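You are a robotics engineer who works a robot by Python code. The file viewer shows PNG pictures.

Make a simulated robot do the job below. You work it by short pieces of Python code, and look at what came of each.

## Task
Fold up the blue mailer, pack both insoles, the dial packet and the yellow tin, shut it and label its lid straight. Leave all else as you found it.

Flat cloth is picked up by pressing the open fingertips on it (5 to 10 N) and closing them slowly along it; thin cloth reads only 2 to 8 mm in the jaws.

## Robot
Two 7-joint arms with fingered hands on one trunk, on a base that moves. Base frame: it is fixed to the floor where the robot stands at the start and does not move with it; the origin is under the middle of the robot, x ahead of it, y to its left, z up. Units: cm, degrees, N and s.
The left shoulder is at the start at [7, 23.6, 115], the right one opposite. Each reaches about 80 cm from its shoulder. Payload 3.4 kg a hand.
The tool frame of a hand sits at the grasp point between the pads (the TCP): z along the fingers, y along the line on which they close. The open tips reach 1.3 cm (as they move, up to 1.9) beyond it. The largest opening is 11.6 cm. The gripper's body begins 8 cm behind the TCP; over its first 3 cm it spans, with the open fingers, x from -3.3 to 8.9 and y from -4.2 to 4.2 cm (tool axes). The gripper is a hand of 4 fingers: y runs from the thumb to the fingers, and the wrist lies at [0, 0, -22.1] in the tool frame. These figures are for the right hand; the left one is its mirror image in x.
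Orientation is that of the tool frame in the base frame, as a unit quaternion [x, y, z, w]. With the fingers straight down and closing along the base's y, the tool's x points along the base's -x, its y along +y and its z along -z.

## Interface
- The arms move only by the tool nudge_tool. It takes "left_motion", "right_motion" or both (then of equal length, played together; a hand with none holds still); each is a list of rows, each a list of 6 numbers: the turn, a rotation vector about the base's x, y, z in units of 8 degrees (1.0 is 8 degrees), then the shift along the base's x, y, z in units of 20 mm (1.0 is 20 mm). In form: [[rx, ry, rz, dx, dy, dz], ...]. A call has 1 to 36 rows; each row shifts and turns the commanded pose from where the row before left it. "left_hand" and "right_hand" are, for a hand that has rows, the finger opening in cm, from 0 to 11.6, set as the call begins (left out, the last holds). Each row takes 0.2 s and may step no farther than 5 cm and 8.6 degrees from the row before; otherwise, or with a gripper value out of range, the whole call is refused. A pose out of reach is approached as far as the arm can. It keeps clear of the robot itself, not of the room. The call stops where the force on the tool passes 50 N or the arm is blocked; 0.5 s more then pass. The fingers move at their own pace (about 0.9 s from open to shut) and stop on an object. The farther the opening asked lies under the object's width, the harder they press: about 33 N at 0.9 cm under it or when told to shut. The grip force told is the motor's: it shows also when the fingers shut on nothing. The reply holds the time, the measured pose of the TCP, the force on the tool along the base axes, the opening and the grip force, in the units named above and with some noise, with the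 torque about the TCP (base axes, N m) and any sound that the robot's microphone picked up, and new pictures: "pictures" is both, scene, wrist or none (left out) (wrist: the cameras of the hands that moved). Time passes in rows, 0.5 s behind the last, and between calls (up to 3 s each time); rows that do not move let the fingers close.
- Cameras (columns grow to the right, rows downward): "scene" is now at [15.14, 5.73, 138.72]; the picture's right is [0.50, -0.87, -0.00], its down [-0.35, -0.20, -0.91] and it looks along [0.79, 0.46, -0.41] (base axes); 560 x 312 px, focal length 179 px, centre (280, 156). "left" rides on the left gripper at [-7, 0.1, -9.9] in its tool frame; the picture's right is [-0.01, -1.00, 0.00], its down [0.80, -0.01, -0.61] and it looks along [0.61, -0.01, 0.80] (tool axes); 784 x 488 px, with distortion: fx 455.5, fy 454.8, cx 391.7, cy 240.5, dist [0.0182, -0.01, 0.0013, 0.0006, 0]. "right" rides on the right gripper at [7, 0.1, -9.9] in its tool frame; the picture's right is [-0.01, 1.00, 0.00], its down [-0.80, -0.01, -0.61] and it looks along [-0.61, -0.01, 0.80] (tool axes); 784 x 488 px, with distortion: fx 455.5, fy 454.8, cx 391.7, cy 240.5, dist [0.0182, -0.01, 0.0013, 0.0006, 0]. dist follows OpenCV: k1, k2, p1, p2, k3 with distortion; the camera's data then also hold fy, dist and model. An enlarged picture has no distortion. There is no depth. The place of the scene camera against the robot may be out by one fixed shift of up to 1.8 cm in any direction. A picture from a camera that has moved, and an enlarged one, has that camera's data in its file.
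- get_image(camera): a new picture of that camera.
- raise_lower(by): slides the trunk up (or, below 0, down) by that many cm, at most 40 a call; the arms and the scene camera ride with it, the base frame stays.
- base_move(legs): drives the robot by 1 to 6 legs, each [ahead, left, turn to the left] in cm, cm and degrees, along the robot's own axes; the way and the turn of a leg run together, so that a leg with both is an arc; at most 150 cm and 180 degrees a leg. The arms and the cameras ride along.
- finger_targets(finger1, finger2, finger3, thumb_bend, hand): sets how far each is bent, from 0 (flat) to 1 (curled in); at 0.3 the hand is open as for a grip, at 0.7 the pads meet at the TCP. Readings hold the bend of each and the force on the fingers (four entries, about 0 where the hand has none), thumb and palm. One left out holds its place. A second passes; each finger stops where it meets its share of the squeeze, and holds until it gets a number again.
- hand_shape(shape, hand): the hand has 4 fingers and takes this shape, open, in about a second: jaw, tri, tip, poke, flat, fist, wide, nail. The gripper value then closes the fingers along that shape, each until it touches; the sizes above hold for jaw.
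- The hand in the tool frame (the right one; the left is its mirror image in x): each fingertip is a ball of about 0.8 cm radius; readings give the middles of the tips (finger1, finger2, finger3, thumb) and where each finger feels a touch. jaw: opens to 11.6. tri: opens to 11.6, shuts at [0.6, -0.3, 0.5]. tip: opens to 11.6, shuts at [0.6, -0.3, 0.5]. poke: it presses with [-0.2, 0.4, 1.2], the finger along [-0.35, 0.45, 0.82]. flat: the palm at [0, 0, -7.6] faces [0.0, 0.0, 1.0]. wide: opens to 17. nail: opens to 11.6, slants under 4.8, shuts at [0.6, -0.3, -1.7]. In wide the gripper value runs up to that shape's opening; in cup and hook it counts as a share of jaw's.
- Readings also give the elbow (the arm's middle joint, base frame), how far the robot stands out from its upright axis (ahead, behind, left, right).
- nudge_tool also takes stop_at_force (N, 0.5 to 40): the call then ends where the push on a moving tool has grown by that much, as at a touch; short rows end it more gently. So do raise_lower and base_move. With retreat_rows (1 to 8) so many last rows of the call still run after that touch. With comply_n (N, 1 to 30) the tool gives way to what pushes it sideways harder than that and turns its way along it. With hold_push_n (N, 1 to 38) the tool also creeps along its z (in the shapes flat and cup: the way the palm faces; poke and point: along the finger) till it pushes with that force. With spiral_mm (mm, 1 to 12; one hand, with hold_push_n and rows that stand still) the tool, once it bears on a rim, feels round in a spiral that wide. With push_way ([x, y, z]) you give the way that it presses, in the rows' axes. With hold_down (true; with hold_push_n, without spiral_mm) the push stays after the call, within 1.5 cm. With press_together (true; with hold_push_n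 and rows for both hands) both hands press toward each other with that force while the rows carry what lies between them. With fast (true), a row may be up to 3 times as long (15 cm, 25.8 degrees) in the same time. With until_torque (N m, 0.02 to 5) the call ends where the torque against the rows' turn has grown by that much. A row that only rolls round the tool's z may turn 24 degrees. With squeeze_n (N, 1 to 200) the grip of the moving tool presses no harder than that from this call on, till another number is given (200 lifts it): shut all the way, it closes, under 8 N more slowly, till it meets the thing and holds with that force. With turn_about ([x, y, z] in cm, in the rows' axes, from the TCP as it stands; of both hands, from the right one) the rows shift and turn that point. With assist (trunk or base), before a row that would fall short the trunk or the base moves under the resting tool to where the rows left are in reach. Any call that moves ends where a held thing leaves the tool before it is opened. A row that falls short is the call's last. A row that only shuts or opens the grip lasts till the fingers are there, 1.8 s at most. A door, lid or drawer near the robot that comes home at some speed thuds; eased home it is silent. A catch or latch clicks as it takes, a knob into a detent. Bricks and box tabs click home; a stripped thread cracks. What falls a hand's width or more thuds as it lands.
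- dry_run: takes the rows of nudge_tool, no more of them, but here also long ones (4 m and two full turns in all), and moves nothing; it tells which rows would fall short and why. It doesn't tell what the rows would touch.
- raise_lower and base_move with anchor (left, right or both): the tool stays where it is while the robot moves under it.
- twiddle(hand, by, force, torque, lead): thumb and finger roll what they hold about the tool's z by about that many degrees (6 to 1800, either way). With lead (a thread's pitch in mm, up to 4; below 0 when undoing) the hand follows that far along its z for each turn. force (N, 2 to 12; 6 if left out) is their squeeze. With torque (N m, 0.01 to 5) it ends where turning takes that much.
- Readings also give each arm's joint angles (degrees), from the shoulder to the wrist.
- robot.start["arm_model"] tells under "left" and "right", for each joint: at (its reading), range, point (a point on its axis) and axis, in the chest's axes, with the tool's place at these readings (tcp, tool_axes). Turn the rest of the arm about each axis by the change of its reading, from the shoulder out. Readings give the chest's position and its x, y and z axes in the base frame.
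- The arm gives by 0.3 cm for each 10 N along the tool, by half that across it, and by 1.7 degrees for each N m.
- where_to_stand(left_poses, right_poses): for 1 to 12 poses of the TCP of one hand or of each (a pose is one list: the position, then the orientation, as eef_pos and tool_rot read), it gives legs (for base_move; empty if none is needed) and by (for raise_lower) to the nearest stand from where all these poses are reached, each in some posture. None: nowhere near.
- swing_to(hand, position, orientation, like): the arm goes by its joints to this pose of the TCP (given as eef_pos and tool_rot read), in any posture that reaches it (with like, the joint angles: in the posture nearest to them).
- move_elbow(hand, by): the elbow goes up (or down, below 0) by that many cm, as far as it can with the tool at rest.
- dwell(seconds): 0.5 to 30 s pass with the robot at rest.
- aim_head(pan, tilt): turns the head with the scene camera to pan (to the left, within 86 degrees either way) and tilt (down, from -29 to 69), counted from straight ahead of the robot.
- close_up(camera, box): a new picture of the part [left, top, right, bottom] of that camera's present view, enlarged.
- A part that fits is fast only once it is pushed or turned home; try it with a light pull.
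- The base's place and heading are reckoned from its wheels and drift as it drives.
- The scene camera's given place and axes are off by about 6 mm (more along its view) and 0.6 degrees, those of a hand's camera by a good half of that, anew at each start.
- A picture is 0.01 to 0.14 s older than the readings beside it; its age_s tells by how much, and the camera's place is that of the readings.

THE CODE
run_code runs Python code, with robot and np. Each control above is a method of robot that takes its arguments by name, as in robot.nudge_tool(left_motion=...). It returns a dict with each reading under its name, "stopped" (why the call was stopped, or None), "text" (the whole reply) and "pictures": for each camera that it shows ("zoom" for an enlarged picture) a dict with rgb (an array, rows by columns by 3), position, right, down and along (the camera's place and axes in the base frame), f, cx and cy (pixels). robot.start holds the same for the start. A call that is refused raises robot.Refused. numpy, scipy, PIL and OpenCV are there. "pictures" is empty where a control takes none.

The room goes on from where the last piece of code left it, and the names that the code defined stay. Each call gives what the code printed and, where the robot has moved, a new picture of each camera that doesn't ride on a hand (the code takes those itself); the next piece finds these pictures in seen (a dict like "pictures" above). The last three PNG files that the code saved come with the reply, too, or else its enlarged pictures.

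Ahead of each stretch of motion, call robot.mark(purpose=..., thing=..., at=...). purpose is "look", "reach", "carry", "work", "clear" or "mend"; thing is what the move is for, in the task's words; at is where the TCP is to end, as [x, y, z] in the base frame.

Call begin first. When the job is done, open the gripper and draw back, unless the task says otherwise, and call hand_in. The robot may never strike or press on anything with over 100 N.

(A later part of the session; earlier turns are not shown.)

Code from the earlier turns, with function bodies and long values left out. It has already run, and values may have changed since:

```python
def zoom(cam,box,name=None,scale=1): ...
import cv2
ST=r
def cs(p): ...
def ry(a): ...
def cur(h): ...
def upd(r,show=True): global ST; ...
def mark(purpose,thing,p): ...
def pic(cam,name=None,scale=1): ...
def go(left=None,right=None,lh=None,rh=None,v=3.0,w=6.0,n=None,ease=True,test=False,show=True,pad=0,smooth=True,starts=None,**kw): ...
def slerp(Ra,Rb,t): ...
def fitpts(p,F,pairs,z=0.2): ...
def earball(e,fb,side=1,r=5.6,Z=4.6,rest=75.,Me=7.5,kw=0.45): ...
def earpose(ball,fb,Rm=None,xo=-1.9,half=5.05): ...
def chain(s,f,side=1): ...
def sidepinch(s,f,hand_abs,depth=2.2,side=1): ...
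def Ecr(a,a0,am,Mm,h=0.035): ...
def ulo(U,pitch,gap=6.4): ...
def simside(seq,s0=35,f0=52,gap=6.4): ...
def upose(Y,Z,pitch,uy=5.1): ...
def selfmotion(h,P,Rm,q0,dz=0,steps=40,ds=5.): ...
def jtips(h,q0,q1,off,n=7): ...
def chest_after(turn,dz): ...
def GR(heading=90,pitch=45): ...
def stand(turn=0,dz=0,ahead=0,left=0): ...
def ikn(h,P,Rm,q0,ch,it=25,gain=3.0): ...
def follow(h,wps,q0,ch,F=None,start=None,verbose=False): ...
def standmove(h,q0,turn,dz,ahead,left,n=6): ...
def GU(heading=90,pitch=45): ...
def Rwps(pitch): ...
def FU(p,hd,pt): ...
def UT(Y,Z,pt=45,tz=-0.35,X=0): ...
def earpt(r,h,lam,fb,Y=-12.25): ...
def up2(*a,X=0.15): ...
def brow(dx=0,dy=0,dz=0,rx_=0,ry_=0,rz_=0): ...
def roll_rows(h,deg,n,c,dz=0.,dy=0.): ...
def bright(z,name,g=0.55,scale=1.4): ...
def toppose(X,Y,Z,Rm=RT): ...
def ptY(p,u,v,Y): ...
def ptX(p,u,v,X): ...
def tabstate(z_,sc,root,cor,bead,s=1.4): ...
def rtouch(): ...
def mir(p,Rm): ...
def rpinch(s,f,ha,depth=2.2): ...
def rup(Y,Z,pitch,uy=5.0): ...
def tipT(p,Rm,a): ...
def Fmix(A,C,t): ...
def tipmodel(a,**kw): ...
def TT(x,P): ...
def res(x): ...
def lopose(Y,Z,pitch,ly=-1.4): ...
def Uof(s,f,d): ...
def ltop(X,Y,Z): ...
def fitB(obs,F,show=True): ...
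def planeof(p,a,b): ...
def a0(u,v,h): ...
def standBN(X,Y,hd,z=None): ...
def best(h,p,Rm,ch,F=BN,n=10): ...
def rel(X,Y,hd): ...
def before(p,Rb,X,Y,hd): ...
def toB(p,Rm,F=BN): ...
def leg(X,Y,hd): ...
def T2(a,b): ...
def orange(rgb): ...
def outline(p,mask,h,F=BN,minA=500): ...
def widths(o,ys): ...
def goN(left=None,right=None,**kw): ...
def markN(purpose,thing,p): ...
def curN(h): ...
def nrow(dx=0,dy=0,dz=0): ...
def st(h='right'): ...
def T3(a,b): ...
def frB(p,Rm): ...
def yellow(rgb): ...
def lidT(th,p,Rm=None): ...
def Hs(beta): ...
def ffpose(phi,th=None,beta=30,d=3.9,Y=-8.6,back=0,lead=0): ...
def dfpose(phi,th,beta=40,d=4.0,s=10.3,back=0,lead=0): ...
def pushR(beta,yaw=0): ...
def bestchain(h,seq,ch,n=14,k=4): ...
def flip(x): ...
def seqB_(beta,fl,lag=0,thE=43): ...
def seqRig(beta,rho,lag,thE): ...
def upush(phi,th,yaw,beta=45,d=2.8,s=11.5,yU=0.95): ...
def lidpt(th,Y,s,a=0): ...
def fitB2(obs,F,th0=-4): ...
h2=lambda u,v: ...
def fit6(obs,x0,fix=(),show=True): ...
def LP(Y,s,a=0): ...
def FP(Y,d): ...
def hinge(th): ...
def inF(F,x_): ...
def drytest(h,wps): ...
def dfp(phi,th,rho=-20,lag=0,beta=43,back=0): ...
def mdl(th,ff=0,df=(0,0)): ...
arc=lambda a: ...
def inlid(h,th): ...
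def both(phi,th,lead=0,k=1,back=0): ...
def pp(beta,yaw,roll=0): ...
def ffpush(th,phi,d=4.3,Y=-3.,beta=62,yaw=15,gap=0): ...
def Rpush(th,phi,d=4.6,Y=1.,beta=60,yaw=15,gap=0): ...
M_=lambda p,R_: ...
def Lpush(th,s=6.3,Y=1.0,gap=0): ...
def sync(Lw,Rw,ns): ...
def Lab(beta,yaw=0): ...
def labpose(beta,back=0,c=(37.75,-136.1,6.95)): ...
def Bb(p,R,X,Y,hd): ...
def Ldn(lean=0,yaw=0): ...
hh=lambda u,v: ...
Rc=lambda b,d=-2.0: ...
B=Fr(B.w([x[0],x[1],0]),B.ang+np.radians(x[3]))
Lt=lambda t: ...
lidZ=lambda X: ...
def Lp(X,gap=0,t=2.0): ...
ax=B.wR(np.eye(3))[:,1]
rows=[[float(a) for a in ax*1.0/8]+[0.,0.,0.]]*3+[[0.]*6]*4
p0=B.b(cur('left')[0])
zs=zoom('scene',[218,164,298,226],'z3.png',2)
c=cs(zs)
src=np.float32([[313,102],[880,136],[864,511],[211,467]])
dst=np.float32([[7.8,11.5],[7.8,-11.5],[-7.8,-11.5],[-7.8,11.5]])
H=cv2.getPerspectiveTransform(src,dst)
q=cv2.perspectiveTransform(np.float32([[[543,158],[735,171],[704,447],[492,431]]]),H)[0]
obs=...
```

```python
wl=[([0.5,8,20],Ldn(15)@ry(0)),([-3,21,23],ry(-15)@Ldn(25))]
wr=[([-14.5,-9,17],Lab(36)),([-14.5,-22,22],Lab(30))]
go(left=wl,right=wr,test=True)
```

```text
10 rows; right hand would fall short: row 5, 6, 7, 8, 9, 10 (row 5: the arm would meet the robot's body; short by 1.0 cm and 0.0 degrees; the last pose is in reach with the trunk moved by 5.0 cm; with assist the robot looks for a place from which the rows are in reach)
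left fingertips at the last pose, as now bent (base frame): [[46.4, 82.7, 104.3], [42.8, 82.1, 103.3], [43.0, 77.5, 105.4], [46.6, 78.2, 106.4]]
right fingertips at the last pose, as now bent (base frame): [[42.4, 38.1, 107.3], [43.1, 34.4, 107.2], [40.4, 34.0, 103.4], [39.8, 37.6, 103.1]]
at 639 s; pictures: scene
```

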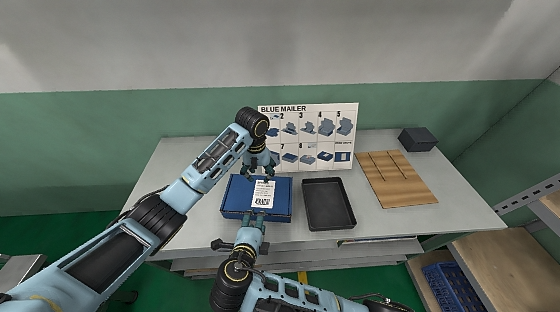

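```python
for wr in ([([-13.5,-9,15],Lab(38,3)),([-9,-24,20],Lab(30,12))],[([-13.5,-10,14],Lab(40,8)),([-11,-26,18],Lab(35,25))],[([-13,-10,15],Lab(35,0)),([-6,-24,20],Lab(25,0))]):
    go(left=wl,right=wr,test=True)
```

```text
10 rows; right hand would fall short: row 8, 9, 10 (row 8: joint 4 at its end (1 is at the shoulder); short by 1.0 cm and 1.0 degrees; the last pose is in reach with the trunk moved by 5.0 cm; with assist the robot looks for a place from which the rows are in reach)
left fingertips at the last pose, as now bent (base frame): [[46.4, 82.7, 104.3], [42.8, 82.1, 103.3], [43.0, 77.5, 105.4], [46.6, 78.2, 106.4]]
right fingertips at the last pose, as now bent (base frame): [[47.6, 37.4, 105.3], [49.1, 33.9, 105.2], [46.6, 33.0, 101.4], [45.2, 36.4, 101.1]]
10 rows; right hand would fall short: row 7, 8, 9, 10 (row 7: joint 4 at its end (1 is at the shoulder); short by 0.7 cm and 1.0 degrees; the last pose is in reach with the trunk moved by 5.0 cm; with assist the robot looks for a place from which the rows are in reach)
left fingertips at the last pose, as now bent (base frame): [[46.4, 82.7, 104.3], [42.8, 82.1, 103.3], [43.0, 77.5, 105.4], [46.6, 78.2, 106.4]]
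right fingertips at the last pose, as now bent (base frame): [[45.6, 35.5, 103.1], [47.8, 32.4, 103.0], [45.3, 30.7, 99.4], [43.2, 33.7, 99.2]]
11 rows; every row is in reach
left fingertips at the last pose, as now bent (base frame): [[46.4, 82.7, 104.3], [42.8, 82.1, 103.3], [43.0, 77.5, 105.3], [46.6, 78.2, 106.4]]
right fingertips at the last pose, as now bent (base frame): [[50.8, 37.6, 105.5], [51.6, 33.8, 105.4], [49.2, 33.4, 101.3], [48.6, 37.1, 101.1]]
at 639 s; pictures: scene
```

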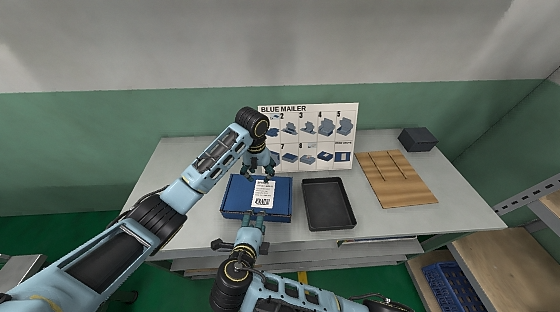

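```python
mark('clear','blue mailer',wr[-1][0])
r=go(left=wl,right=wr,lh=9.0,rh=9.0,squeeze_n=200,pad=2)
print(ST['right_fingertips'],ST['left_fingertips'])
ps=pic('scene','s.png',2)
zs=zoom('scene',[212,162,302,226],'z1.png',2)
z2=zoom('scene',[240,95,460,240],'z2.png',2)
```

```text
t 642.3 stopped: None | chest z 130.52
left tcp [-2.99 21.   23.2 ] z [ 0.24 -0.42 -0.88] y [ 0.11  0.91 -0.4 ] F [-0.54  1.01 -0.5 ] gap 8.97 grip 0.0 ff [0.0, 0.0, 0.1, 0.0, 0.1, 0.0] q [ 18.  52.  -8. 107.  78. -90. 106.]
right tcp [ -5.98 -24.15  20.05] z [ 0.91 -0.   -0.42] y [ 0.42 -0.    0.91] F [0.63 0.1  0.6 ] gap 8.82 grip 0.1 ff [0.0, 0.1, 0.0, 0.0, 0.1, 0.0] q [  6.  52. -60. 140. -35. -79.  80.]
   > left joints allow a turn about the tool's z of: [280.0, -70.0]
   > right joints allow a turn about the tool's z of: [150.0, -310.0]
[[1.92, 5.21, 0.45], [-1.9, 5.36, 0.58], [-1.89, -5.31, 0.48], [1.77, -5.27, 0.46]] [[-1.87, 5.33, 0.5], [1.88, 5.27, 0.45], [1.89, -5.28, 0.53], [-1.86, -5.26, 0.47]]
at 642 s; pictures: scene, s.png, z1.png, z2.png
```

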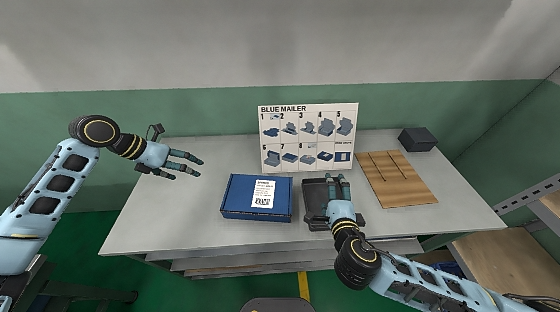

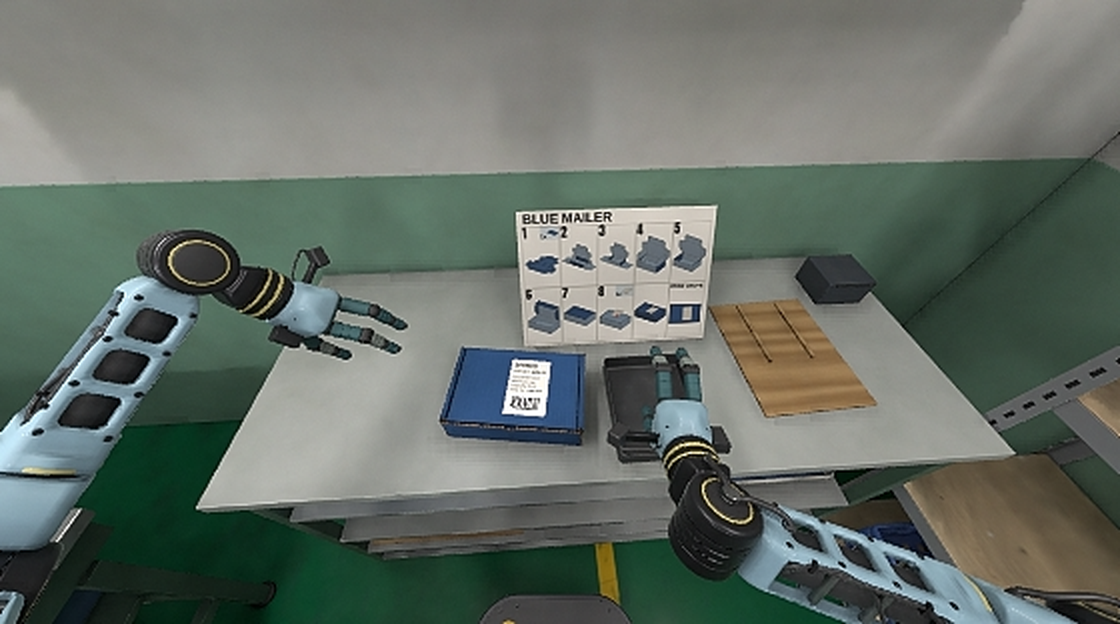

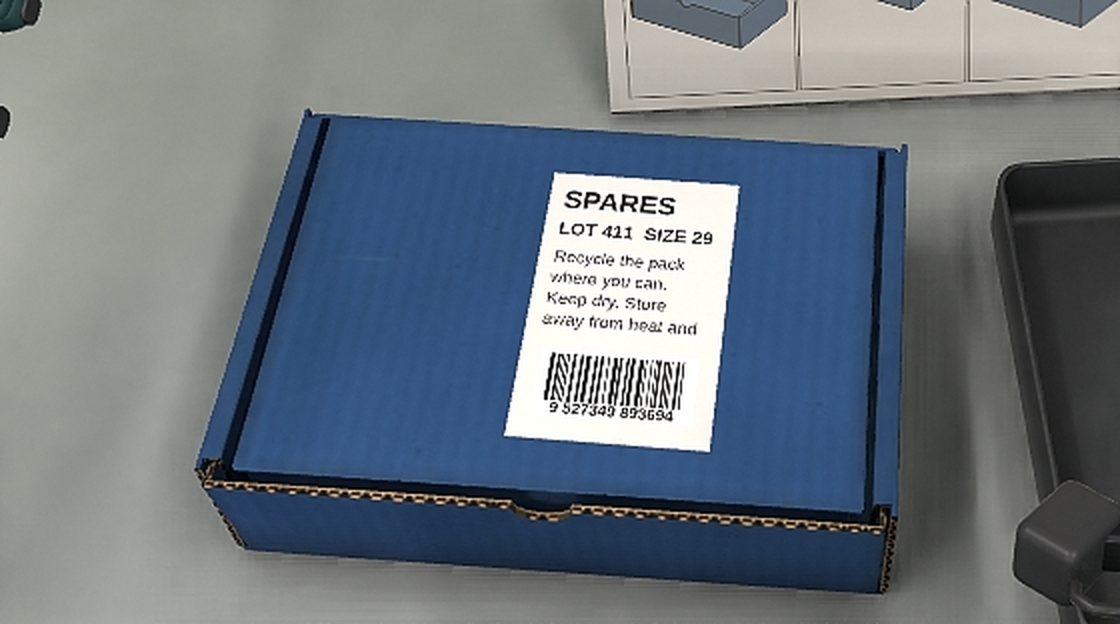

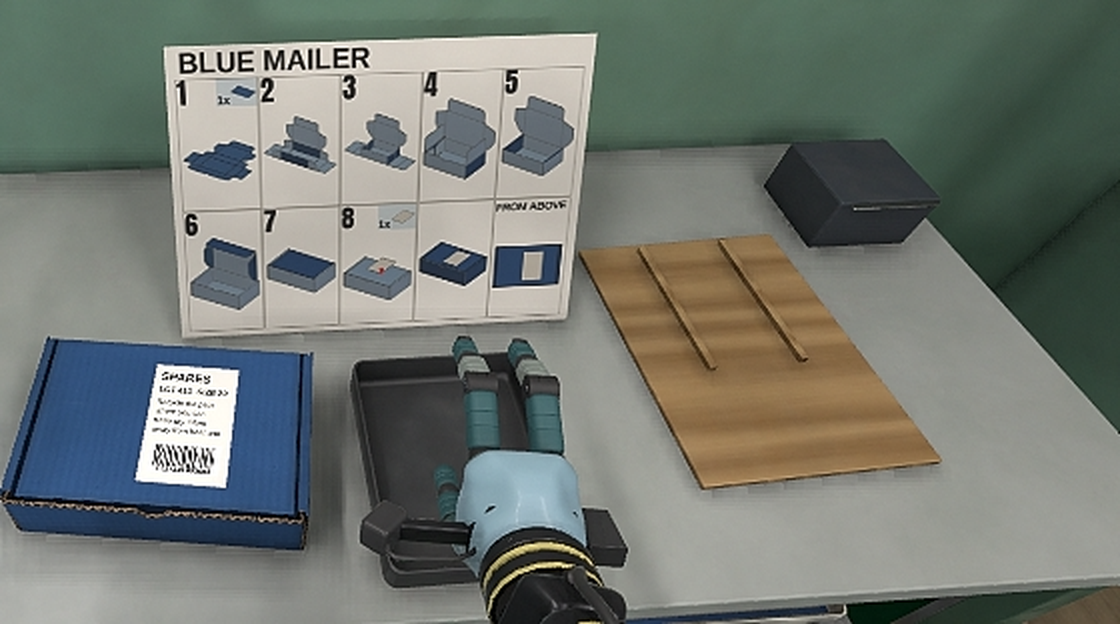

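Request:
hand_in()

```text
Handed in.
```

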